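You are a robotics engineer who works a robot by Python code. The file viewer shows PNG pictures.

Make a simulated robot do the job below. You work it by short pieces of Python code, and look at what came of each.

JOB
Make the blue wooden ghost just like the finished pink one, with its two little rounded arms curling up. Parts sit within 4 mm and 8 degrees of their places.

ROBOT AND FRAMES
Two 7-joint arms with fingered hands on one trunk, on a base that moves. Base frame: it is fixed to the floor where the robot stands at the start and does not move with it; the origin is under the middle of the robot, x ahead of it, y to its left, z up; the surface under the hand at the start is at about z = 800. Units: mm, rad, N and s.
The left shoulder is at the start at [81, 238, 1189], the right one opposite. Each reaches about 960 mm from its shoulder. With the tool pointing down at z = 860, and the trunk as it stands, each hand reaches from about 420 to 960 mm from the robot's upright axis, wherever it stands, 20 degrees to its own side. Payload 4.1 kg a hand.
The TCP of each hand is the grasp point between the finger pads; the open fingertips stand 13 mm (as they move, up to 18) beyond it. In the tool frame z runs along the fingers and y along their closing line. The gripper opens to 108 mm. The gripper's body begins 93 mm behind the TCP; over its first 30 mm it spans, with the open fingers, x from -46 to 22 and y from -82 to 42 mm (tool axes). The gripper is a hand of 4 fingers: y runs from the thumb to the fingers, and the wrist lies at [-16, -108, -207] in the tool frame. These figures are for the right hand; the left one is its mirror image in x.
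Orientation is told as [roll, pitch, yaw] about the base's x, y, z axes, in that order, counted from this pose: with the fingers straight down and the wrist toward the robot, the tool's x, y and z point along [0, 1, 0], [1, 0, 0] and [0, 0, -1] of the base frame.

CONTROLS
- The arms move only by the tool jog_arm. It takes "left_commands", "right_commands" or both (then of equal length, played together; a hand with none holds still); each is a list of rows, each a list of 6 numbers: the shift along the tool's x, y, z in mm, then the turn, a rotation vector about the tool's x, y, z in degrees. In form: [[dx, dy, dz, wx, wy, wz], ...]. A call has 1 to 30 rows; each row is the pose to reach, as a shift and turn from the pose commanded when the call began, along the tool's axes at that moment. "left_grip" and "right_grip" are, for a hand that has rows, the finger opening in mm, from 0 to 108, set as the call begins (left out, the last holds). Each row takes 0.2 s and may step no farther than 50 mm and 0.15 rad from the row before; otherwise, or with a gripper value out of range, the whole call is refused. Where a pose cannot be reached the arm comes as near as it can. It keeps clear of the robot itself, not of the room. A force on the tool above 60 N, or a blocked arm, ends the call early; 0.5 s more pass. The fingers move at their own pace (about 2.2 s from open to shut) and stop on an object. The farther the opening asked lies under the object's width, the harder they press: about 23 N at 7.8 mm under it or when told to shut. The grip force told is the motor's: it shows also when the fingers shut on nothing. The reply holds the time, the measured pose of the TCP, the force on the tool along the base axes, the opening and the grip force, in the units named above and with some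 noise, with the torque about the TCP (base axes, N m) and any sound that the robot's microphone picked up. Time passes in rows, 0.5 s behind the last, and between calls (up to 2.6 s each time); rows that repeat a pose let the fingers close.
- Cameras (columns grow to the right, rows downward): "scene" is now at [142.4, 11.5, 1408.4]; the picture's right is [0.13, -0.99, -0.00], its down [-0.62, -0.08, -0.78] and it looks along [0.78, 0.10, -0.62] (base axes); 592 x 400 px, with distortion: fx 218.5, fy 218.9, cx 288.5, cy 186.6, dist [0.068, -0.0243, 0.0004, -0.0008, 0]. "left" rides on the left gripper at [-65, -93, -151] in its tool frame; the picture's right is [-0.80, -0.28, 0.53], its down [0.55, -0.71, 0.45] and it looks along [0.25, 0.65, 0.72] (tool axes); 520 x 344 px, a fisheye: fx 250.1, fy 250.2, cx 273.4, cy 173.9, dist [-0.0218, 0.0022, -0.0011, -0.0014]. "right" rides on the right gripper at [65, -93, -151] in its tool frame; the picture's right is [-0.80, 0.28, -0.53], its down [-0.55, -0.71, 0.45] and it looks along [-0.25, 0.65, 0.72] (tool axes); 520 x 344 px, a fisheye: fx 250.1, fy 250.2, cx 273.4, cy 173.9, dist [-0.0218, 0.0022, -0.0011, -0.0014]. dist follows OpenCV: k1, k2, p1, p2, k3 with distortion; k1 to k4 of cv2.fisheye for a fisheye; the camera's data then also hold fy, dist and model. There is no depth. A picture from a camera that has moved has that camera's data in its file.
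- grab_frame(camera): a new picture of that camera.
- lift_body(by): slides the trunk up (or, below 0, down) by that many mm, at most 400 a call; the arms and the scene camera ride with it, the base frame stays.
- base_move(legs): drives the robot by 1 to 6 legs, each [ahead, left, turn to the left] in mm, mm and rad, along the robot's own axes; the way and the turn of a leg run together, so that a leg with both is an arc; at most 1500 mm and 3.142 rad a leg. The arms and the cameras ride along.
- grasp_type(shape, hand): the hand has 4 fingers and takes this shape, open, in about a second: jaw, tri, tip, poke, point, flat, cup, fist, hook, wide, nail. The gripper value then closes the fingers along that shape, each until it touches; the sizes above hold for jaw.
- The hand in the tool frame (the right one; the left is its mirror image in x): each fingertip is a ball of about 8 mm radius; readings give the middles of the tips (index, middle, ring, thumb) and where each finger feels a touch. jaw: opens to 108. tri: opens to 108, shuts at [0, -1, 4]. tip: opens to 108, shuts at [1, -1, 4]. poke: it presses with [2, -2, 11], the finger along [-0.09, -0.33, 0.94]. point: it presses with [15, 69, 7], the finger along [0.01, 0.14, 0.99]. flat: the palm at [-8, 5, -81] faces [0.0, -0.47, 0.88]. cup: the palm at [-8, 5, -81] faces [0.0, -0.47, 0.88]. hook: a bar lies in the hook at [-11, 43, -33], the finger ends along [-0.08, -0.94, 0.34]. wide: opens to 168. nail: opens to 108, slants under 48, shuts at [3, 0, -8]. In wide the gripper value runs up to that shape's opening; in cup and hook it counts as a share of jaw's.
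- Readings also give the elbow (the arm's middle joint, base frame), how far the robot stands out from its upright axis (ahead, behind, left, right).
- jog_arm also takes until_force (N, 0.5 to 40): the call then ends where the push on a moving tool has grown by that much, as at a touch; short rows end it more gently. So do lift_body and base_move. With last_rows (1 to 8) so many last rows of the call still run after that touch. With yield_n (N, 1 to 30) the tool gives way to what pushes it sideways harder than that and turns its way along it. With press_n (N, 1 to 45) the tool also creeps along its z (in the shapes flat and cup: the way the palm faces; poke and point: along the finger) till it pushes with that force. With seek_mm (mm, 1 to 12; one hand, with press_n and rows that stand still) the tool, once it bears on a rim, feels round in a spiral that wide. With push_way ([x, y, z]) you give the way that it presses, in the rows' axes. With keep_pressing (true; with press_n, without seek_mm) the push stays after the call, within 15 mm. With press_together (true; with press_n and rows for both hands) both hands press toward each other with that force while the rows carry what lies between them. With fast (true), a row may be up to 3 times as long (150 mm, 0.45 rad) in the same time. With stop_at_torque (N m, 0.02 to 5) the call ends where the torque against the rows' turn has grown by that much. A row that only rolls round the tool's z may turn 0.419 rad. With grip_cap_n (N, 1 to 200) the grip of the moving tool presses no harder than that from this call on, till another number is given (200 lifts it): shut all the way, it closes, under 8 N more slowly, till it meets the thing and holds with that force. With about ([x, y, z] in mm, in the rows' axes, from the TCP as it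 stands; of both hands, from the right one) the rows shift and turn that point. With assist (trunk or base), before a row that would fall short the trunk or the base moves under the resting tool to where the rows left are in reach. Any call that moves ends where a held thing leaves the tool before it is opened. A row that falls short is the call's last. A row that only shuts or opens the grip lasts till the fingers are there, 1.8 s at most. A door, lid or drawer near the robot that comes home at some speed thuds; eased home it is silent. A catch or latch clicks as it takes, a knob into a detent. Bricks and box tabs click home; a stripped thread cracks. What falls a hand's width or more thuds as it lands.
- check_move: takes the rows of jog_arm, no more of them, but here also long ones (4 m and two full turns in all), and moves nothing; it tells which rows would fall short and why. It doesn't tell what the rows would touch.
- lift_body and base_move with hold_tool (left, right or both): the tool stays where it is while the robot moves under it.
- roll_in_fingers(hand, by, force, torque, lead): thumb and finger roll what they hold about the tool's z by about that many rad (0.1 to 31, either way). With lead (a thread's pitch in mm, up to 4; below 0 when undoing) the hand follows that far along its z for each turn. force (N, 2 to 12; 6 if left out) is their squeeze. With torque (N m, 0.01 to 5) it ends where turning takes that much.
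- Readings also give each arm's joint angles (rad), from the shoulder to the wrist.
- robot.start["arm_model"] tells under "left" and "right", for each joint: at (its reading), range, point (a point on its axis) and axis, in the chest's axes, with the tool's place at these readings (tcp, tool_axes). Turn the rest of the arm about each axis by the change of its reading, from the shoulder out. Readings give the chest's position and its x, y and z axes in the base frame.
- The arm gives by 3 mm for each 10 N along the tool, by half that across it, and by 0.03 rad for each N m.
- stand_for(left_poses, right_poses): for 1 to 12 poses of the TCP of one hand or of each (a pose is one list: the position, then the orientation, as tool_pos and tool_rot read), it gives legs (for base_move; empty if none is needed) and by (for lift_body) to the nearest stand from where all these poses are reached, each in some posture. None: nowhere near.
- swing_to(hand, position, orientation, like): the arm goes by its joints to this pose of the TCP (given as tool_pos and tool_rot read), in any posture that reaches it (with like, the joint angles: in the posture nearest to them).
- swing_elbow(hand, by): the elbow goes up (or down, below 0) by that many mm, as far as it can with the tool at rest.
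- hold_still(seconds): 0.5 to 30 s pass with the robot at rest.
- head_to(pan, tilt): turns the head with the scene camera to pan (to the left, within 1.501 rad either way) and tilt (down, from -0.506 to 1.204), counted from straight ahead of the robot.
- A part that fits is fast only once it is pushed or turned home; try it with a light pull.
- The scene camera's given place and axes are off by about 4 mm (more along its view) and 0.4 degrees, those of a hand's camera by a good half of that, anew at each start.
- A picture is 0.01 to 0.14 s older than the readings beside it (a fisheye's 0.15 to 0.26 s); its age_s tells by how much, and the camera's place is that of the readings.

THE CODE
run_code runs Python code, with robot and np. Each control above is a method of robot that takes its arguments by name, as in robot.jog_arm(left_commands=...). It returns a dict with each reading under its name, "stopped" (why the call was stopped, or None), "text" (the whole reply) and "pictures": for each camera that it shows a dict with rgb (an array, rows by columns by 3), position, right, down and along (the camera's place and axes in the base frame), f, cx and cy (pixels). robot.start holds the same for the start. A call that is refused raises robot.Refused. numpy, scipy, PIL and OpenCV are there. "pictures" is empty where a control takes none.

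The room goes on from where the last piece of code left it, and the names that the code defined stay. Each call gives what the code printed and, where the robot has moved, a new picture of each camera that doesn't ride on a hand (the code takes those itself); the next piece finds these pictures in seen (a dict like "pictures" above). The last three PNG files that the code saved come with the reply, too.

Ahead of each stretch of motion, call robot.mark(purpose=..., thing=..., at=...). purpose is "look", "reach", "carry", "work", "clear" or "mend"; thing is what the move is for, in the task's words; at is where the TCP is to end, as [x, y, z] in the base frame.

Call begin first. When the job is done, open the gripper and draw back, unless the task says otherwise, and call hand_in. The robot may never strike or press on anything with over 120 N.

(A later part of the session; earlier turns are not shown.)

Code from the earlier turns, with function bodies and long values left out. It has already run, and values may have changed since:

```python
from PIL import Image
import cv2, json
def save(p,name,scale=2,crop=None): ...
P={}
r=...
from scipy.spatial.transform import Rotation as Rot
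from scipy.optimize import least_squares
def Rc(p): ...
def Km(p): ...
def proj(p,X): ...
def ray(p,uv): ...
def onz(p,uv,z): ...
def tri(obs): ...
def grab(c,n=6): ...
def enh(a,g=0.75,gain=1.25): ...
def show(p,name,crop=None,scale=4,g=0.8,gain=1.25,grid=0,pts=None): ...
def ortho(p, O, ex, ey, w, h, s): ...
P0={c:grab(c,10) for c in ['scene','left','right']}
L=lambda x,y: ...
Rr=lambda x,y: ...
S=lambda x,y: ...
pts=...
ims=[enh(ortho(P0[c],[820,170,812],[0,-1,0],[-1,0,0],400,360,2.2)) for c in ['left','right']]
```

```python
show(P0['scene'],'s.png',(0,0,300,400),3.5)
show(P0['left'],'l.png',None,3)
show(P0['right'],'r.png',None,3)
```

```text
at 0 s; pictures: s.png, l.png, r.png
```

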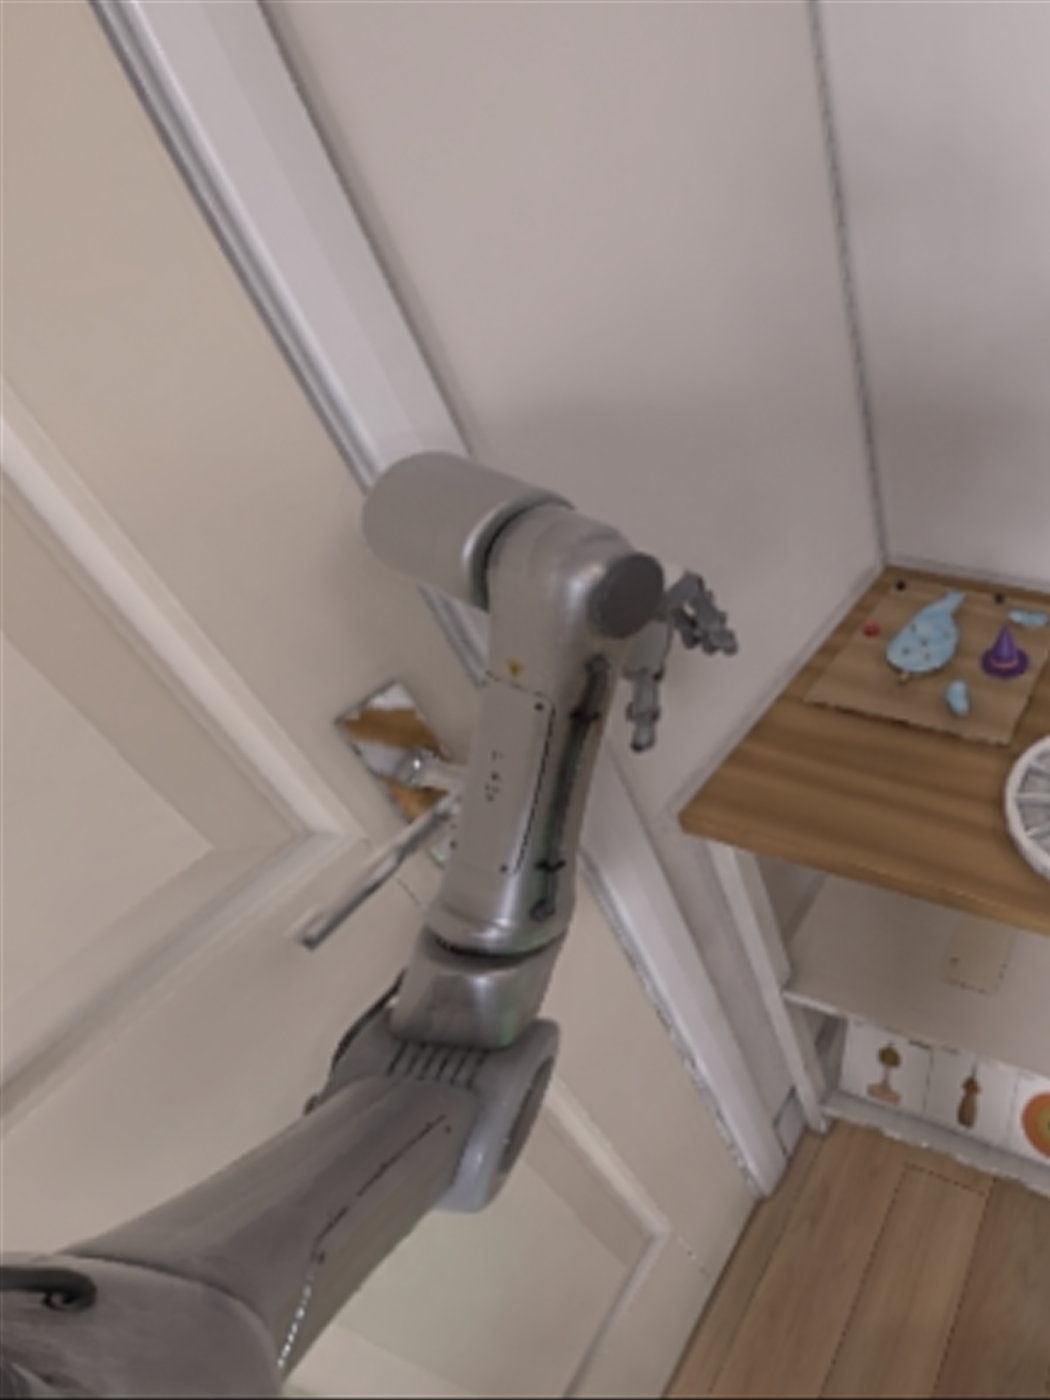

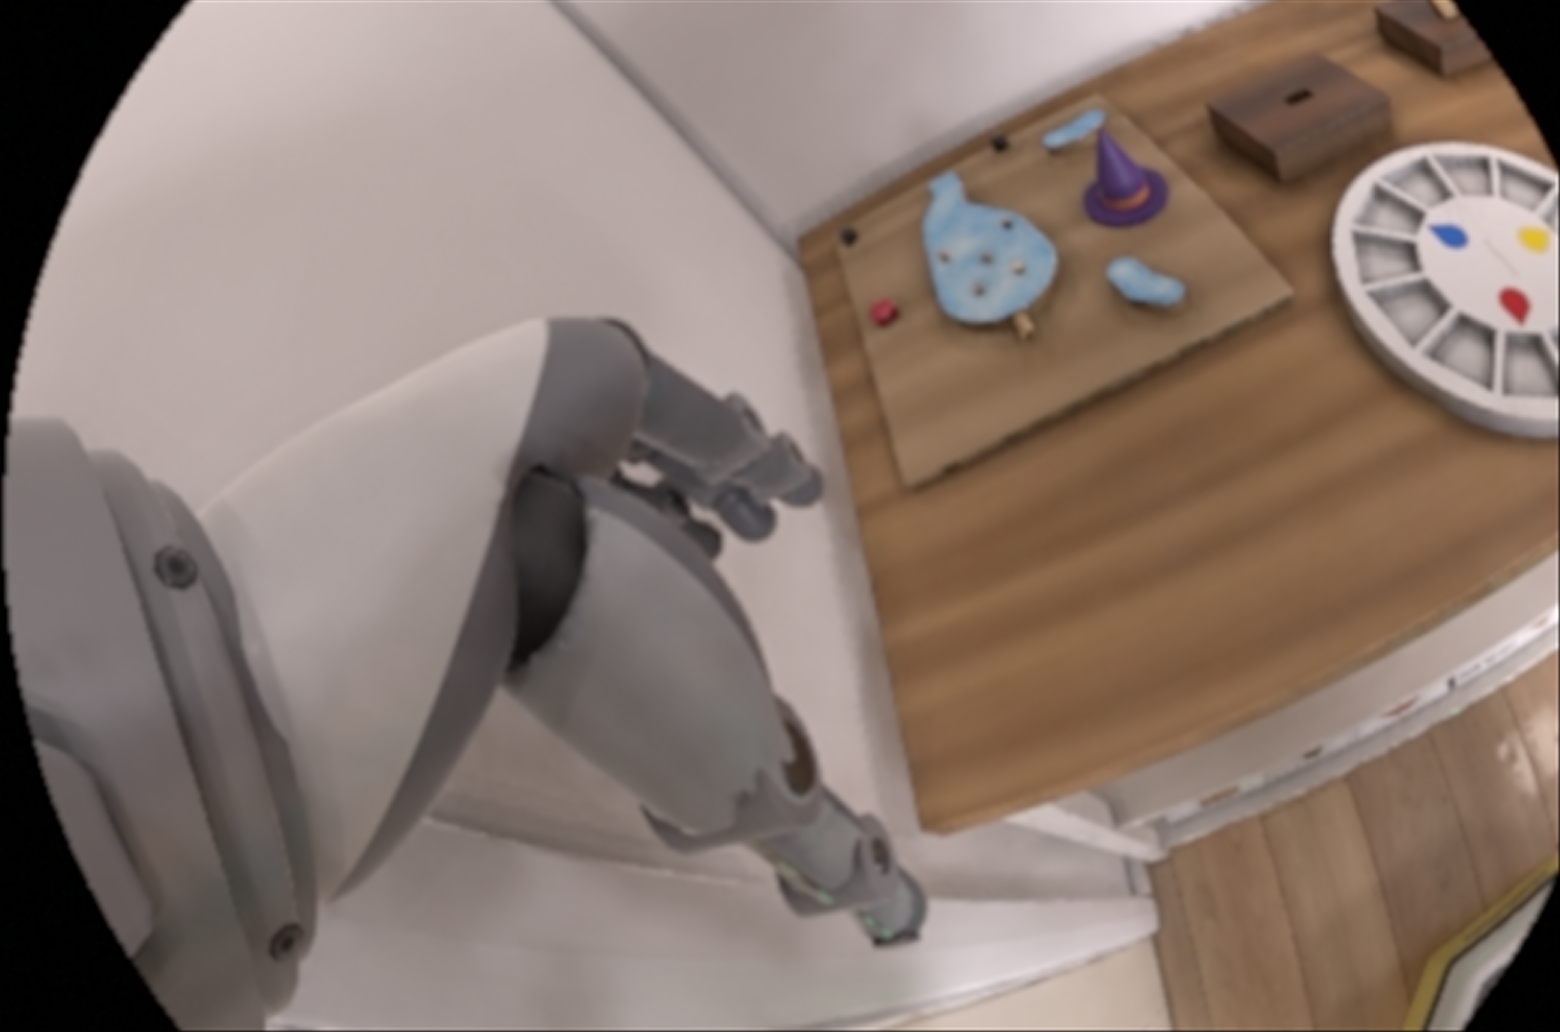

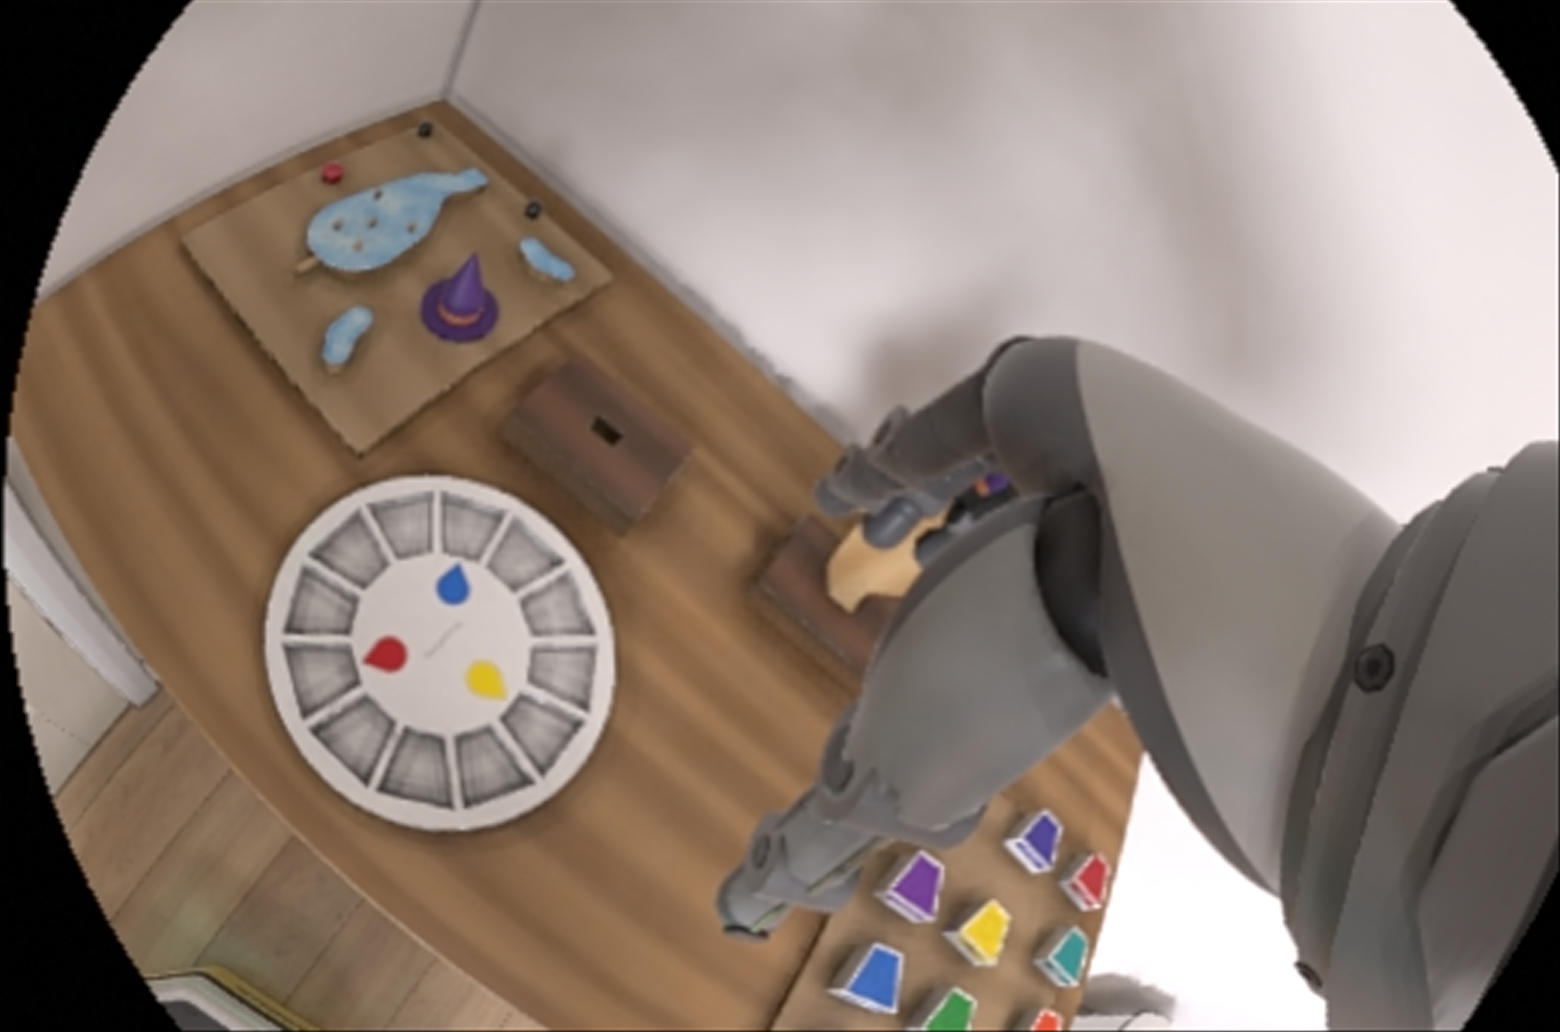

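```python
L3=lambda x,y:(P0['left'],np.array([x/3,y/3]))
R3=lambda x,y:(P0['right'],np.array([x/3,y/3]))
S3=lambda x,y:(P0['scene'],np.array([x/3.5,y/3.5]))
# wall corner: vertical line
lines=[[L3(555,2),L3(780,230)],[R3(475,5),R3(448,90)],[S3(814,5),S3(882,550)]]
A=[];b=[]
for l in lines:
    for p,uv in l:
        r=ray(p,uv)[0]; n=np.array([-r[1],r[0]]);n/=np.linalg.norm(n);A.append(n);b.append(n@p['position'][:2])
c=np.linalg.lstsq(np.array(A),np.array(b),rcond=None)[0];print('corner',c,np.array(A)@c-b)
X,e=tri([L3(921,826),S3(679,818)]);print('table near-left',X,e)
TA=np.radians(-10.0)
U=np.array([np.cos(TA),np.sin(TA),0]);V=np.array([-np.sin(TA),np.cos(TA),0]);Z=np.array([0,0,1.])
T=np.stack([U,V,Z],1)
uvz=lambda X:np.array(X)@T
xyz=lambda q:np.array(q,float)@T.T
print('corner uv',uvz([*c,0]),'near-left',uvz(X),'far-left',uvz([1089.1,316.9,797]))
print('floor pts',uvz(onz(P0['scene'],[S3(768,1197)[1],S3(665,1398)[1],S3(822,1132)[1],S3(1040,1195)[1],S(950,1188)[1]],0)))
def onv(p,uv,v):
    r=ray(p,uv); t=(v-p['position']@V)/(r@V); return p['position']+r*t[:,None]
print('handle plate',uvz(onv(P0['scene'],[S3(395,680)[1],S3(335,722)[1],S3(410,765)[1]],535)))
print('lever',uvz(onv(P0['scene'],[S3(308,943)[1],S3(455,805)[1]],480)))
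def onu(p,uv,u):
    r=ray(p,uv); t=(u-p['position']@U)/(r@U); return p['position']+r*t[:,None]
print('model',uvz(onu(P0['scene'],[S(838,108)[1],S(830,180)[1],S(882,230)[1],S(722,203)[1]],862)))
for k,o in pts.items():
    X,e=tri(o); print(k,np.round(uvz(X),1))
```

```text
corner [1108.06205654  328.35537481] [-4.21822597  5.19665073 -0.3043617   1.43781088 -0.36265436 -1.66292154]
table near-left [600.19814676 403.36854288 799.46293047] [array([ 0.1, -0.1]), array([-0.,  0.])]
corner uv [1034.20979163  515.77987572    0.        ] near-left [521.03557587 501.46378278 799.46293047] far-left [1017.5250163   501.20580723  797.        ]
floor pts [[ 440.0500364   520.20358009    0.        ]
 [ 209.69588338  529.46724449    0.        ]
 [ 542.21832174  484.11482733    0.        ]
 [ 564.56165169  120.55738509    0.        ]
 [ 531.02308166 -436.48515881    0.        ]]
handle plate [[ 393.22581049  535.         1075.3543462 ]
 [ 353.02768554  535.         1074.48157747]
 [ 372.46661157  535.         1016.80336724]]
lever [[ 257.61917804  480.         1009.03797053]
 [ 354.4684075   480.         1014.69634699]]
model [[ 862.          -83.75181281 1029.64679581]
 [ 862.          -94.44947579  966.82382533]
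 [ 862.         -142.90405498  928.37130953]
 [ 862.          -20.35752793  929.12035368]]
eyeA [952.2 450.2 813. ]
eyeB [962.3 308.4 814.7]
mouth [844.1 443.  814.1]
h1 [853.6 387.9 820.7]
h2 [852.6 339.5 821.7]
hm [830.7 363.1 821. ]
he1 [807.2 377.2 820.8]
he2 [806.7 348.6 821.2]
hattip [835.4 258.2 870.1]
slot [830.6 111.9 831.2]
mat_nl [709.7 465.4 799.5]
mat_nr [705.1 214.1 808.1]
mat_fr [968.1 214.4 811.2]
tablecorner [1017.5  501.2  797. ]
base_fl [863.4 168.3 828.6]
base_nl [788.8 162.2 829.7]
base_nr [793.9  57.7 831. ]
base_fr [873.   61.  830.2]
dowel [762.7 363.8 811.7]
mb_fl [893.6 -28.3 832.5]
mb_nl [820.3 -29.4 831.3]
at 0 s; pictures: none, as the robot has not moved
```

```python
R0=np.array([[0,1,0],[1,0,0],[0,0,-1.]]).T
def Rof(rpy): return Rot.from_euler('xyz',rpy).as_matrix()@R0
def rpy_of(R): return Rot.from_matrix(R@R0.T).as_euler('xyz')
def rv(axis,deg): 
    a=np.array(axis,float); return Rot.from_rotvec(a/np.linalg.norm(a)*np.radians(deg)).as_matrix()
def RT(yaw=0,pitch=0,roll=0):
    # table-relative: own roll (about closing line), own pitch (+ = fingers forward), then yaw
    return T@rv(Z,yaw)@rv([0,1,0],-pitch)@rv([1,0,0],roll)@R0
AM=robot.start['arm_model']
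def fk(h,q):
    m=AM[h]; R=np.eye(3); t=np.zeros(3); P=[];A=[]
    for i in range(7):
        a=np.array(m['axis'][i]);a=a/np.linalg.norm(a);p=np.array(m['point'][i])
        P.append(R@p+t);A.append(R@a)
        Ri=Rot.from_rotvec(a*(q[i]-m['at'][i])).as_matrix()
        t=R@(p-Ri@p)+t; R=R@Ri
    return R@np.array(m['tcp'])+t, R@np.array(m['tool_axes']).T, np.array(P),np.array(A)
def ik(h,p,R,chest,q0,w=0.02):
    c,C=chest; pl=C.T@(p-c); Rl=C.T@R; rg=np.array(AM[h]['range'])
    def f(q):
        x,Rx,_,_=fk(h,q)
        return np.r_[(x-pl)/10,Rot.from_matrix(Rx@Rl.T).as_rotvec()*30,w*(q-q0)]
    s=least_squares(f,np.clip(q0,rg[:,0]+.031,rg[:,1]-.031),bounds=(rg[:,0]+.03,rg[:,1]-.03))
    return s.x,np.linalg.norm(s.fun[:3])*10,np.degrees(np.linalg.norm(s.fun[3:6])/30)
def chest_at(u,v,hd,z=1186): return xyz([u+5,v,z]),T@rv(Z,hd)
np.set_printoptions(precision=2,suppress=True,linewidth=160)
for h in ['left','right']:
    x,R,P,A=fk(h,AM[h]['at']); print(h,'flange axis in tool',R.T@A[6],'wrist',R.T@(P[5]-x))
def test(ch):
  for name,h,p,R in [('eyeA','left',[952,450,812],RT(20,0,15)),('eyeB','left',[962,308,812],RT(0)),('mouth','left',[844,443,812],RT(20,0,15)),
    ('arm1','left',[740,290,812],RT(80)),('arm1b','left',[740,290,812],RT(-80)),('arm2','left',[935,255,812],RT(10)),('body','left',[810,363,812],RT(90)),('hat','left',[835,258,830],RT(0)),('hatp','left',[831,112,1030],RT(0)),
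    ('slot','right',[831,112,955],RT(0)),('slot2','right',[831,112,955],RT(0,30)),('hatR','right',[835,258,830],RT(30)),('hatRp','right',[831,112,1030],RT(30))]:
    q,e,a=ik(h,xyz(p),R,ch,np.array(AM[h]['at']))
    x,Rx,P,A=fk(h,q); W=lambda y:uvz(ch[0]+ch[1]@y)
    print(name,round(e,1),round(a,1),q,'elbow',W(P[3]).round(),'wrist',W(P[5]).round(),'ax6',uvz(ch[1]@A[5]))
test(chest_at(170,0,0))
print()
test(chest_at(170,30,5,1130))
print(uvz(onz(P0['left'],[L3(1408,1020)[1],L3(1435,955)[1],L3(1558,860)[1]],300)),uvz(onz(P0['right'],[R3(150,975)[1],R3(210,970)[1],R3(305,1028)[1]],300)))
```

```text
left flange axis in tool [-0.  -0.6 -0.8] wrist [  16.17 -108.23 -206.97]
right flange axis in tool [0.  0.6 0.8] wrist [ -16.14 -108.17 -206.97]
eyeA 0.0 0.0 [ 0.73  0.46 -0.23  1.08  0.05 -1.28  0.48] elbow [530. 365. 957.] wrist [ 863.  377. 1016.] ax6 [-0.08 -0.86 -0.5 ]
eyeB 0.0 0.0 [ 0.7   0.32 -0.12  1.25  0.27 -1.26  0.23] elbow [525. 321. 933.] wrist [ 854.  324. 1019.] ax6 [-0.18 -0.97 -0.14]
mouth 0.0 0.0 [ 0.44  0.45 -0.15  1.58 -0.01 -1.51  0.46] elbow [442. 387. 891.] wrist [ 755.  370. 1016.] ax6 [-0.06 -0.87 -0.49]
arm1 0.0 0.0 [ 0.41 -0.09 -0.06  1.69 -0.76 -1.98  1.25] elbow [419. 190. 847.] wrist [ 705.  186. 1019.] ax6 [ 0.18 -0.8  -0.57]
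arm1b 0.0 0.0 [ 0.4   0.39  0.11  1.81  1.08 -1.92 -0.95] elbow [426. 373. 876.] wrist [ 737.  399. 1019.] ax6 [-0.46 -0.74  0.49]
arm2 0.0 0.0 [ 0.64  0.23 -0.2   1.38  0.07 -1.37  0.51] elbow [508. 293. 909.] wrist [ 826.  252. 1019.] ax6 [-0.23 -0.93 -0.29]
body 0.0 0.0 [ 0.58  0.11 -0.01  1.39 -0.55 -1.98  1.47] elbow [486. 254. 886.] wrist [ 794.  255. 1019.] ax6 [ 0.1  -0.79 -0.6 ]
hat 0.0 0.0 [ 0.43  0.26 -0.17  1.82  0.16 -1.56  0.34] elbow [439. 317. 864.] wrist [ 727.  274. 1037.] ax6 [-0.26 -0.94 -0.2 ]
hatp 0.0 0.0 [ 0.9   0.39 -0.5   1.96  0.44 -1.98  0.87] elbow [575. 318. 995.] wrist [ 723.  128. 1237.] ax6 [-0.61 -0.65 -0.46]
slot 0.0 0.0 [ 1.3   0.27 -0.91  1.37 -2.51  1.6  -2.01] elbow [ 635. -223. 1114.] wrist [ 723.   96. 1162.] ax6 [-0.72  0.43 -0.54]
slot2 0.0 0.0 [ 1.47  0.34 -1.36  1.68 -2.83  1.58 -1.48] elbow [ 644. -228. 1170.] wrist [ 634.   96. 1080.] ax6 [-0.39 -0.09 -0.92]
hatR 0.0 0.0 [ 1.25 -0.08 -0.92  0.8  -2.49  1.03 -2.6 ] elbow [ 596. -106. 1066.] wrist [ 749.  190. 1037.] ax6 [-0.79  0.53 -0.31]
hatRp 0.0 0.0 [ 1.34  0.37 -0.81  1.37 -2.22  1.41 -2.57] elbow [ 640. -258. 1143.] wrist [ 745.   44. 1237.] ax6 [-0.79  0.51 -0.33]

eyeA 0.0 0.0 [ 0.86  0.37 -0.31  1.09  0.05 -1.39  0.49] elbow [537. 385. 928.] wrist [ 863.  377. 1016.] ax6 [-0.09 -0.86 -0.5 ]
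eyeB 0.0 0.0 [ 0.83  0.24 -0.2   1.24  0.26 -1.35  0.28] elbow [534. 339. 906.] wrist [ 854.  324. 1019.] ax6 [-0.22 -0.96 -0.16]
mouth 0.0 0.0 [ 0.59  0.4  -0.25  1.6  -0.01 -1.64  0.47] elbow [460. 410. 857.] wrist [ 755.  370. 1016.] ax6 [-0.07 -0.87 -0.49]
arm1 0.0 0.0 [ 0.54 -0.28 -0.01  1.64 -0.95 -1.98  1.13] elbow [434. 166. 827.] wrist [ 705.  186. 1019.] ax6 [ 0.3  -0.78 -0.54]
arm1b 0.0 0.0 [ 0.54  0.32  0.01  1.84  1.09 -1.98 -0.81] elbow [445. 393. 839.] wrist [ 737.  399. 1019.] ax6 [-0.58 -0.69  0.44]
arm2 0.0 0.0 [ 0.78  0.15 -0.28  1.35  0.08 -1.46  0.54] elbow [521. 310. 884.] wrist [ 826.  252. 1019.] ax6 [-0.26 -0.91 -0.31]
body 0.0 0.0 [ 0.73 -0.09  0.09  1.33 -0.77 -1.98  1.34] elbow [500. 230. 863.] wrist [ 794.  255. 1019.] ax6 [ 0.23 -0.78 -0.59]
hat 0.0 0.0 [ 0.58  0.19 -0.27  1.81  0.16 -1.67  0.39] elbow [462. 336. 834.] wrist [ 727.  274. 1037.] ax6 [-0.3  -0.92 -0.23]
hatp 0.0 0.0 [ 1.12  0.33 -0.6   1.85  0.57 -1.98  0.97] elbow [ 591.  340. 1005.] wrist [ 723.  128. 1237.] ax6 [-0.66 -0.57 -0.5 ]
slot 0.0 0.0 [ 1.31  0.46 -0.84  1.53 -2.42  1.71 -2.  ] elbow [ 659. -223. 1084.] wrist [ 723.   96. 1162.] ax6 [-0.73  0.42 -0.55]
slot2 0.0 0.0 [ 1.37  0.53 -1.16  1.87 -2.83  1.71 -1.63] elbow [ 661. -238. 1108.] wrist [ 634.   96. 1080.] ax6 [-0.39  0.06 -0.92]
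hatR 0.0 0.0 [ 1.24  0.17 -0.92  1.12 -2.44  1.2  -2.49] elbow [ 638. -125. 1023.] wrist [ 749.  190. 1037.] ax6 [-0.82  0.45 -0.36]
hatRp 0.0 0.0 [ 1.35  0.55 -0.73  1.49 -2.14  1.52 -2.56] elbow [ 660. -253. 1112.] wrist [ 745.   44. 1237.] ax6 [-0.8   0.5  -0.33]
[[232.84 238.51 300.  ]
 [288.46 195.33 300.  ]
 [309.38  29.23 300.  ]] [[228.75 181.39 300.  ]
 [296.08 130.   300.  ]
 [323.03   8.37 300.  ]]
at 0 s; pictures: none, as the robot has not moved
```

```python
ST=dict(robot.start)
def upd(r):
    global ST
    for k,v in r.items():
        if k not in('pictures',): ST[k]=v
    return r
def pose(h): return np.array(ST[h+'_tool_pos'],float),Rof(ST[h+'_tool_rot'])
def chest(): return np.array(ST['chest position'],float),np.array(ST['chest axes'],float).T
c,C=chest()
x,Rx,Pj,Aj=fk('left',ST['left_joint angles'])
w=c+C@Pj[5]; a6=-C@Aj[5]
print([ (d,(proj(P0['scene'],w+a6*d)[0]*3.5).round(),uvz(w+a6*d).round()) for d in (0,40,60,80,100)])
from scipy.interpolate import CubicSpline, PchipInterpolator
def path_rows(p0,Rs,wps,vmax=45,wmax=0.135,ease=True,nmin=2):
    # wps: list of (pos base, R); smooth path -> rows relative to (p0,Rs)
    ps=[p0]+[np.array(w[0],float) for w in wps]; Rr_=[Rs]+[w[1] for w in wps]
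    d=[max(np.linalg.norm(ps[i+1]-ps[i])/vmax,np.linalg.norm(Rot.from_matrix(Rr_[i].T@Rr_[i+1]).as_rotvec())/wmax,1e-3) for i in range(len(wps))]
    s=np.r_[0,np.cumsum(d)]
    rvs=np.array([Rot.from_matrix(Rs.T@R).as_rotvec() for R in Rr_])
    fp=PchipInterpolator(s,np.array(ps)@T); fr=PchipInterpolator(s,rvs)
    return s[-1],(lambda t:(xyz(fp(t*s[-1])),Rs@Rot.from_rotvec(fr(t*s[-1])).as_matrix()))
def ease(t):
    a=0.2; v=1/(1-a)
    return np.where(t<a,v*t*t/(2*a),np.where(t>1-a,1-v*(1-t)**2/(2*a),v*(t-a/2)))
def mkrows(h,wps,n=None,vmax=45,wmax=0.135,start=None):
    p0,Rs=start if start is not None else pose(h)
    S_,f=path_rows(p0,Rs,wps,vmax,wmax)
    N=n or max(2,int(np.ceil(S_*1.25)))
    while True:
        ts=ease(np.arange(1,N+1)/N) if N>3 else np.arange(1,N+1)/N
        PP=[(p0,Rs)]+[f(t) for t in ts]
        ok=all(np.linalg.norm(PP[i+1][0]-PP[i][0])<49 and np.linalg.norm(Rot.from_matrix(PP[i][1].T@PP[i+1][1]).as_rotvec())<0.147 for i in range(N))
        if ok or n: break
        N+=1
    return [list(map(float,np.r_[Rs.T@(p-p0),np.degrees(Rot.from_matrix(Rs.T@R).as_rotvec())])) for p,R in PP[1:]]
def plan(left=None,right=None,**kw):
    d={h:w for h,w in (('left',left),('right',right)) if w}
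    n=max(len(mkrows(h,w,**kw)) for h,w in d.items())
    kw.pop('n',None)
    return {h+'_commands':mkrows(h,w,n=n,**kw) for h,w in d.items()}
def rep(h):
    p,R=pose(h); e=Rot.from_matrix(T.T@R@R0.T).as_euler('xyz',degrees=True)
    print(h,'uvz',uvz(p).round(1),'roll,pitch,yaw',np.array([e[0],-e[1],e[2]]).round(1),'F',uvz(ST[h+'_wrist_force']).round(1),'w',ST[h+'_gripper_width'],'gf',ST[h+'_grasp_force'],'elbow',uvz(ST[h+'_elbow']).round(),'q',np.array(ST[h+'_joint angles']))
def W(u,v,z,R): return (xyz([u,v,z]),R)
rep('left');rep('right')
# travel poses, in the robot's present frame (they ride along to the table frame with the drive)
Rz10=rv(Z,10)
pl=np.array([560,290,905.]); Rl=Rz10@RT(10,0,10)
pr=np.array([545,-200,900.]); Rr0=Rz10@RT(0,0,0)
cmd=plan(left=[(pl,Rl)],right=[(pr,Rr0)])
print(len(cmd['left_commands']))
print(robot.check_move(**cmd)['text'])
for h,p,R in (('left',pl,Rl),('right',pr,Rr0)):
    q,e,a=ik(h,p,R,chest(),np.array(ST[h+'_joint angles'])); print(q,e,a,c+C@fk(h,q)[2][3])
```

```text
[(0, array([463., 539.]), array([ 411.,  438., 1188.])), (40, array([403., 515.]), array([ 413.,  477., 1195.])), (60, array([373., 503.]), array([ 414.,  497., 1198.])), (80, array([344., 491.]), array([ 416.,  517., 1202.])), (100, array([315., 480.]), array([ 417.,  536., 1205.]))]
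left uvz [525.5 441.4 977.9] roll,pitch,yaw [ 0.  -0.1 10.1] F [0.7 0.6 0. ] w 107.8 gf 0.0 elbow [225. 425. 903.] q [ 0.52  0.41  0.09  2.18  0.4  -2.02  0.29]
right uvz [ 632.7  -16.5 1068.3] roll,pitch,yaw [ 0.  -0.1  9.9] F [-0.5  0.3 -0.8] w 107.7 gf 0.1 elbow [ 484. -365. 1158.] q [ 1.2   0.85 -0.67  1.87 -2.18  1.73 -2.14]
6
every row is in reach
left fingertips at the last pose, as now bent (base frame): [[620.0, 293.0, 901.0], [616.0, 311.0, 904.0], [615.0, 328.0, 911.0], [497.0, 287.0, 905.0]]
right fingertips at the last pose, as now bent (base frame): [[605.0, -192.0, 897.0], [606.0, -211.0, 897.0], [606.0, -229.0, 901.0], [483.0, -208.0, 898.0]]
[ 0.39  0.38 -0.29  2.21  0.01 -1.98  0.51] 0.00035856543662309476 6.860370752524584e-05 [250.65 360.23 866.83]
[ 0.8   1.04 -0.74  2.14 -2.37  1.47 -2.05] 8.623262047582978e-05 2.0805655333099474e-05 [ 314.03 -525.54 1082.59]
at 0 s; pictures: scene
```

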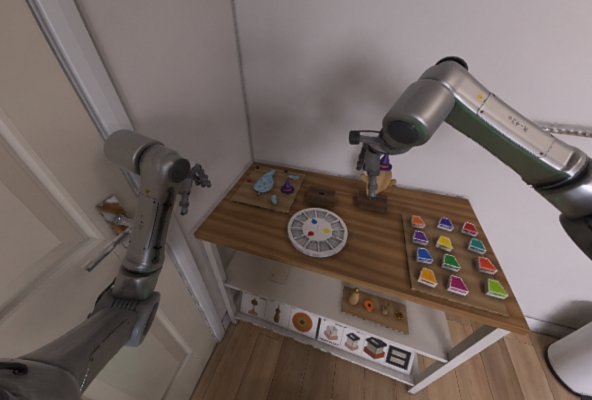

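```python
def camat(h,p,R):
    s=1 if h=='right' else -1
    p0,Rs=(np.array(robot.start[h+'_tool_pos']),Rof(robot.start[h+'_tool_rot']))
    q=dict(P0[h]); M=R@Rs.T
    q['position']=p+R@np.array([65*s,-93,-151.])
    for k in('right','down','along'): q[k]=M@P0[h][k]
    return q
mp=xyz([[862,-84,1030],[870,-145,930],[870,-20,930],[857,-82,830],[831,112,830]])
for tp,R in [([745,-210,900],RT(0)),([760,-200,900],RT(-10,20)),([770,-200,890],RT(-10,30)),([770,-200,900],RT(0,30))]:
    q=camat('right',xyz(tp),R); print(uvz(q['position']).round(),(proj(q,mp)*3).round().tolist())
    print(ik('right',xyz(tp),R,chest_at(170,-5,0),np.array(ST['right_joint angles'])))
```

```text
[ 652. -145. 1051.] [[820.0, -141.0], [812.0, 216.0], [519.0, 27.0], [545.0, 322.0], [205.0, 140.0]]
(array([ 0.82,  1.02, -0.75,  2.04, -2.36,  1.43, -2.11]), np.float64(7.641057688035416e-05), np.float64(1.924064428799388e-05))
[ 634. -112. 1010.] [[739.0, -55.0], [716.0, 303.0], [405.0, 122.0], [430.0, 449.0], [46.0, 262.0]]
(array([ 0.89,  1.  , -0.97,  2.22, -2.83,  1.56, -1.7 ]), np.float64(0.0002435628863526782), np.float64(8.534855584649925e-05))
[ 628. -109.  974.] [[743.0, -32.0], [708.0, 323.0], [399.0, 132.0], [403.0, 479.0], [12.0, 259.0]]
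(array([ 1.76,  0.73, -2.19,  2.19, -2.83,  1.52, -0.67]), np.float64(0.0011783682946794947), np.float64(0.0004424786818855989))
[ 614. -135.  984.] [[764.0, 32.0], [734.0, 369.0], [457.0, 180.0], [447.0, 499.0], [105.0, 266.0]]
(array([ 0.65,  1.04, -0.7 ,  2.22, -2.83,  1.25, -1.98]), np.float64(16.50025492366537), np.float64(6.095024789054639))
at 0 s; pictures: none, as the robot has not moved
```

```python
def jog(**kw):
    r=upd(robot.jog_arm(**kw))
    if r['stopped']: print('STOPPED',r['stopped'])
    return r
def extra(r):
    keys=tuple(k+':' for k in r.keys())
    print('\n'.join(l for l in r['text'].split('\n') if not l.startswith(keys)))
pl=np.array([575,285,950.]); Rl=Rz10@RT(10,0,10)
pr=np.array([595,-200,905.]); Rr0=Rz10@RT(-8,20,0)
cmd=plan(left=[(pl,Rl)],right=[(pr,Rr0)],n=None)
ck=robot.check_move(**cmd)['text'];print(ck)
if ck.startswith('every row'):
    robot.mark(purpose='reach',thing='parts of the blue ghost',at=xyz([745,280,950]).tolist())
    r=jog(**cmd); rep('left');rep('right')
    r=upd(robot.base_move(legs=[[168,-25,-0.1725]])); print(r['text'])
    rep('left');rep('right')
    P1={c:grab(c,8) for c in ['scene','left','right']}
    show(P1['left'],'l.png',None,3); show(P1['right'],'r.png',None,3)
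```

```text
every row is in reach
left fingertips at the last pose, as now bent (base frame): [[635.0, 288.0, 946.0], [631.0, 306.0, 949.0], [629.0, 323.0, 956.0], [512.0, 282.0, 951.0]]
right fingertips at the last pose, as now bent (base frame): [[654.0, -200.0, 923.0], [652.0, -219.0, 923.0], [648.0, -236.0, 927.0], [537.0, -200.0, 883.0]]
STOPPED stopped in row 6 (left hand): the arm was blocked (forearm on something outside); the commanded pose is now the measured one
left uvz [518.2 395.2 956.7] roll,pitch,yaw [ 7.5 -0.3 17.3] F [-0.2  1.2 -0.9] w 107.8 gf 0.0 elbow [211. 458. 917.] q [ 0.5   0.55 -0.27  2.25  0.3  -2.02  0.65]
right uvz [623.9 -73.4 951.8] roll,pitch,yaw [-0.  14.5  4.3] F [ 0.1 -0.5  0.7] w 107.8 gf 0.1 elbow [ 428. -431. 1096.] q [ 0.91  0.98 -0.77  2.17 -2.6   1.56 -1.91]
t: 3.7
left_tool_pos: [792.7, 153.2, 955.9]
left_tool_rot: [0.132, 0.007, -0.047]
left_wrist_force: [0.3, -0.4, 0.0]
left_moment: [0.01, 0.02, -0.01]
left_gripper_width: 107.8
left_grasp_force: 0.2
left_shape: jaw
left_fingertips: [[-9.9, 61.5, 4.5], [10.2, 62.0, 4.2], [27.5, 62.4, 0.1], [7.3, -61.3, 1.6]]
left_joint angles: [0.504, 0.553, -0.274, 2.246, 0.302, -2.025, 0.649]
left_elbow: [525.9, 318.8, 914.8]
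right_tool_pos: [733.2, -322.7, 950.0]
right_tool_rot: [0.002, -0.249, -0.273]
right_wrist_force: [0.6, -0.2, 0.3]
right_moment: [0.01, 0.0, -0.01]
right_gripper_width: 107.8
right_grasp_force: 0.1
right_shape: jaw
right_fingertips: [[8.7, 60.9, 3.4], [-10.8, 61.8, 3.8], [-27.9, 62.0, 0.5], [-7.4, -60.9, 2.3]]
right_joint angles: [0.911, 0.977, -0.771, 2.168, -2.601, 1.564, -1.909]
right_elbow: [423.2, -592.2, 1095.8]
trunk travel left (down, up): [-693.0, 247.0]
robot x, y, heading: [170.9, -39.3, -0.176]
stands out: [678.0, 289.0, 492.0, 579.0]
chest position: [174.7, -41.5, 1186.7]
chest axes: [[0.9847, -0.1741, -0.0048], [0.1741, 0.9847, 0.0003], [0.0046, -0.0011, 1.0]]
head pan, tilt: [0.129, 0.667]
stops so far: 1
left uvz [754.1 288.5 955.9] roll,pitch,yaw [ 7.6 -0.4  7.3] F [ 0.4 -0.3  0. ] w 107.8 gf 0.2 elbow [463. 405. 915.] q [ 0.5   0.55 -0.27  2.25  0.3  -2.02  0.65]
right uvz [ 778.1 -190.5  950. ] roll,pitch,yaw [ 0.1 14.3 -5.6] F [ 0.6 -0.1  0.3] w 107.8 gf 0.1 elbow [ 520. -510. 1096.] q [ 0.91  0.98 -0.77  2.17 -2.6   1.56 -1.91]
at 4 s; pictures: scene, l.png, r.png
```

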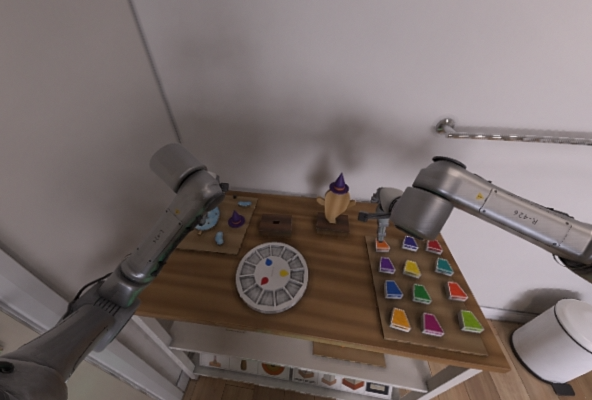

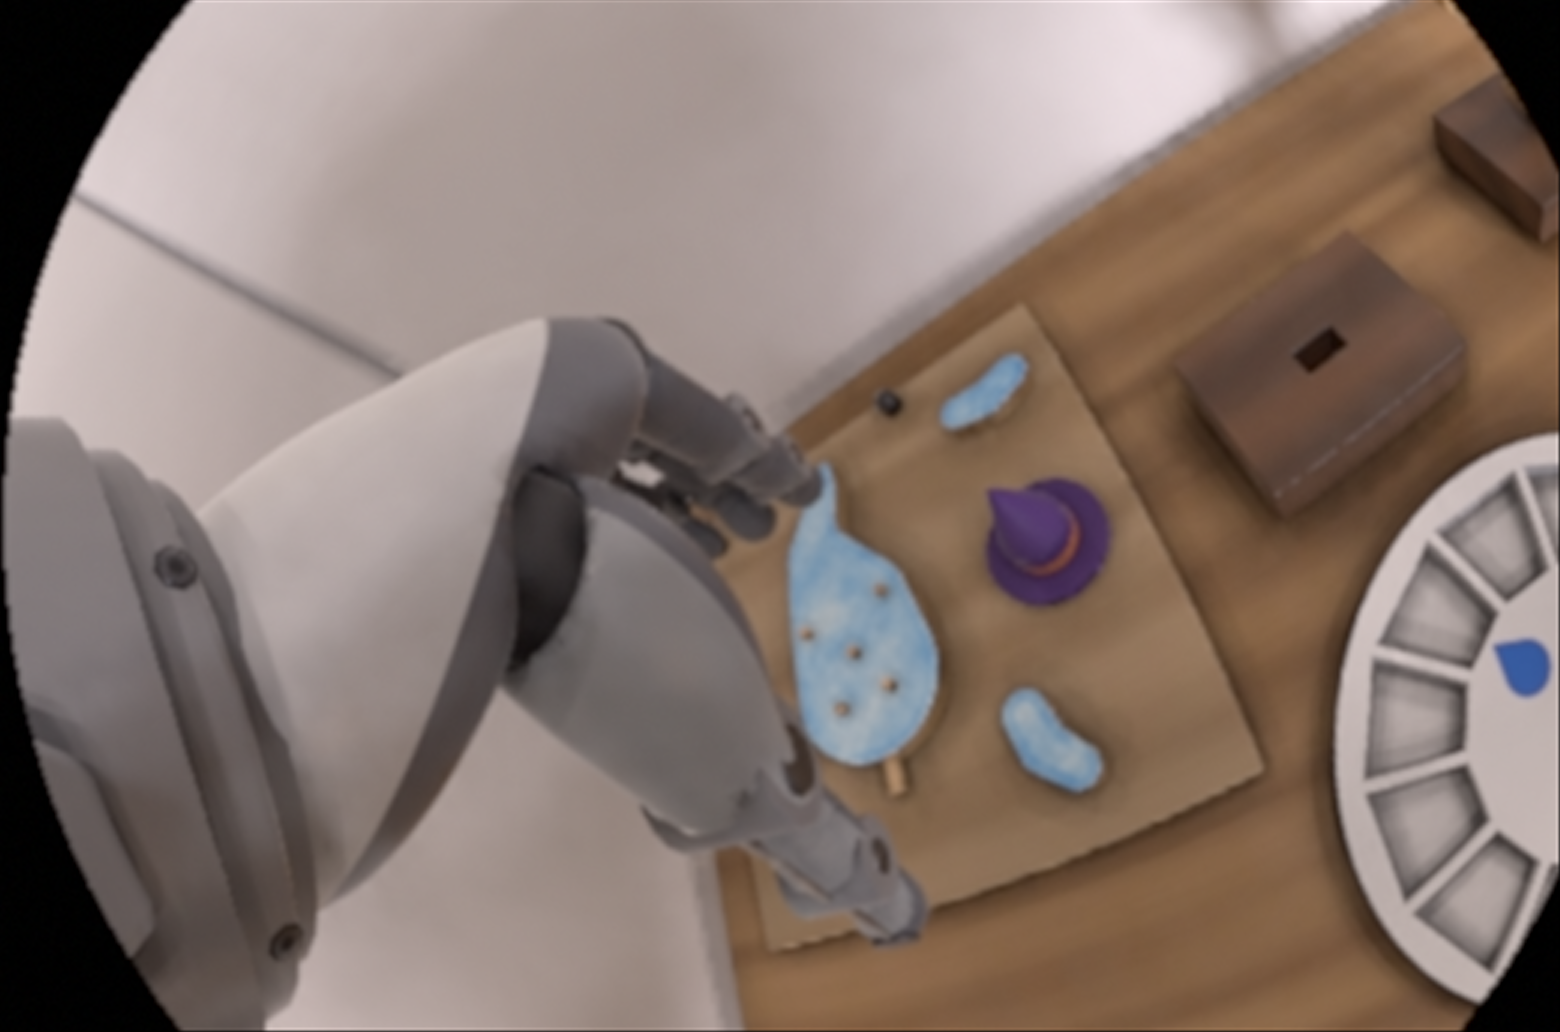

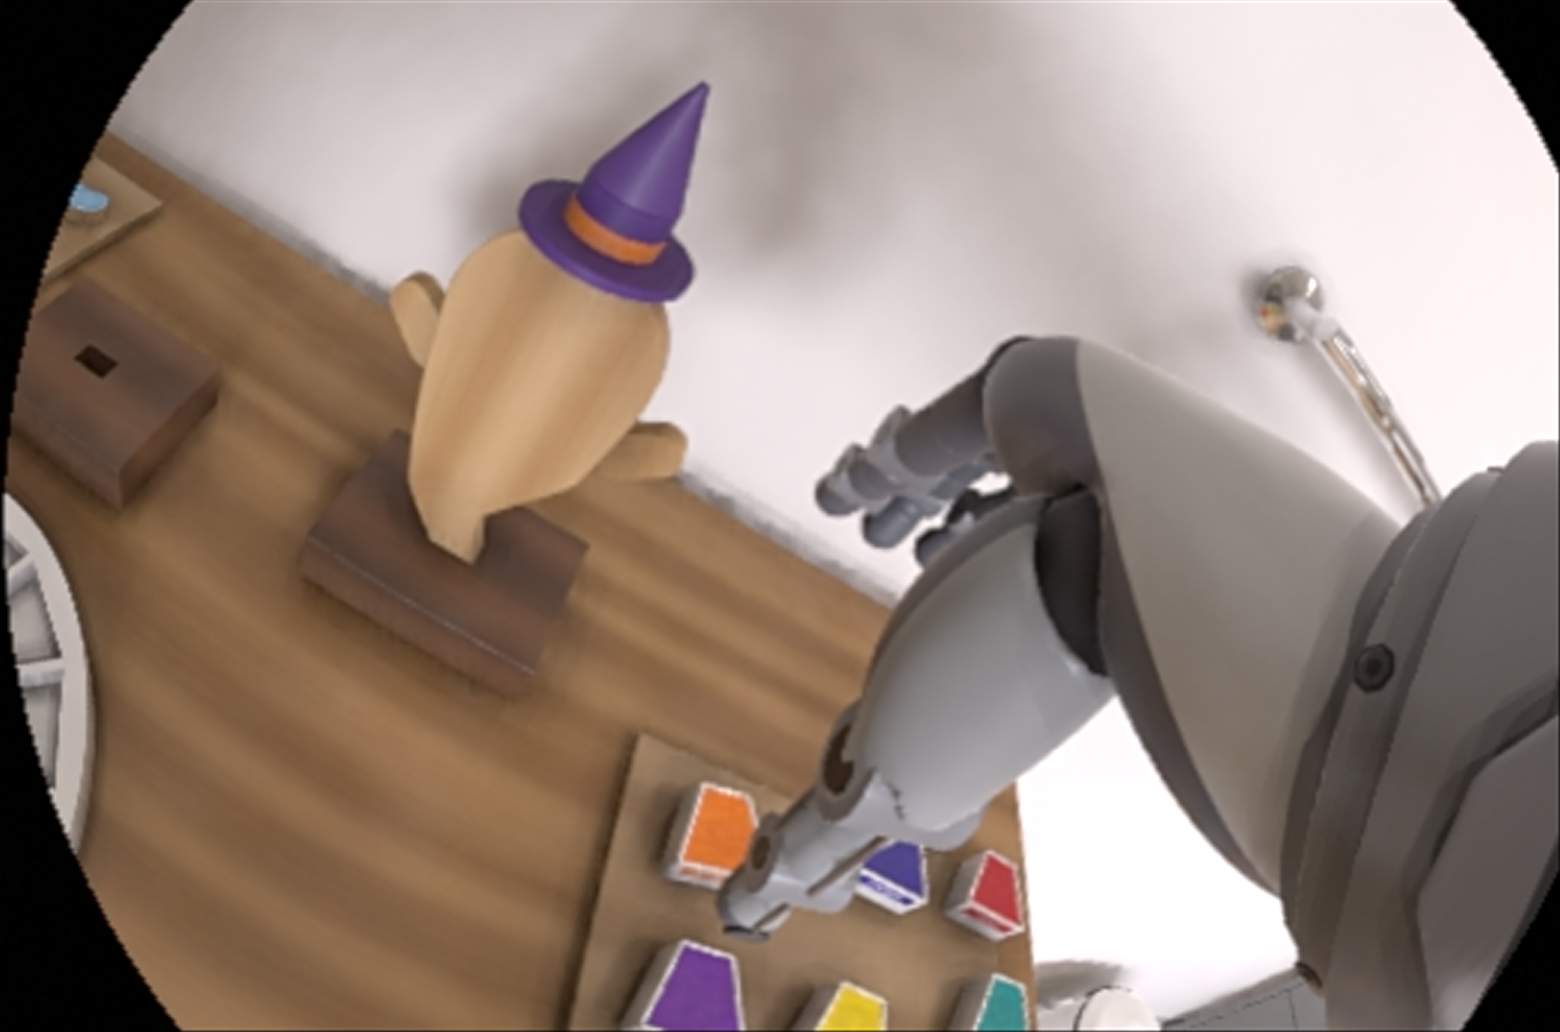

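```python
show(P1['right'],'r.png',(80,20,250,240),7)
show(P1['left'],'l.png',(250,90,420,280),8)
show(P1['scene'],'s.png',(180,160,380,260),7)
```

```text
at 4 s; pictures: r.png, l.png, s.png
```

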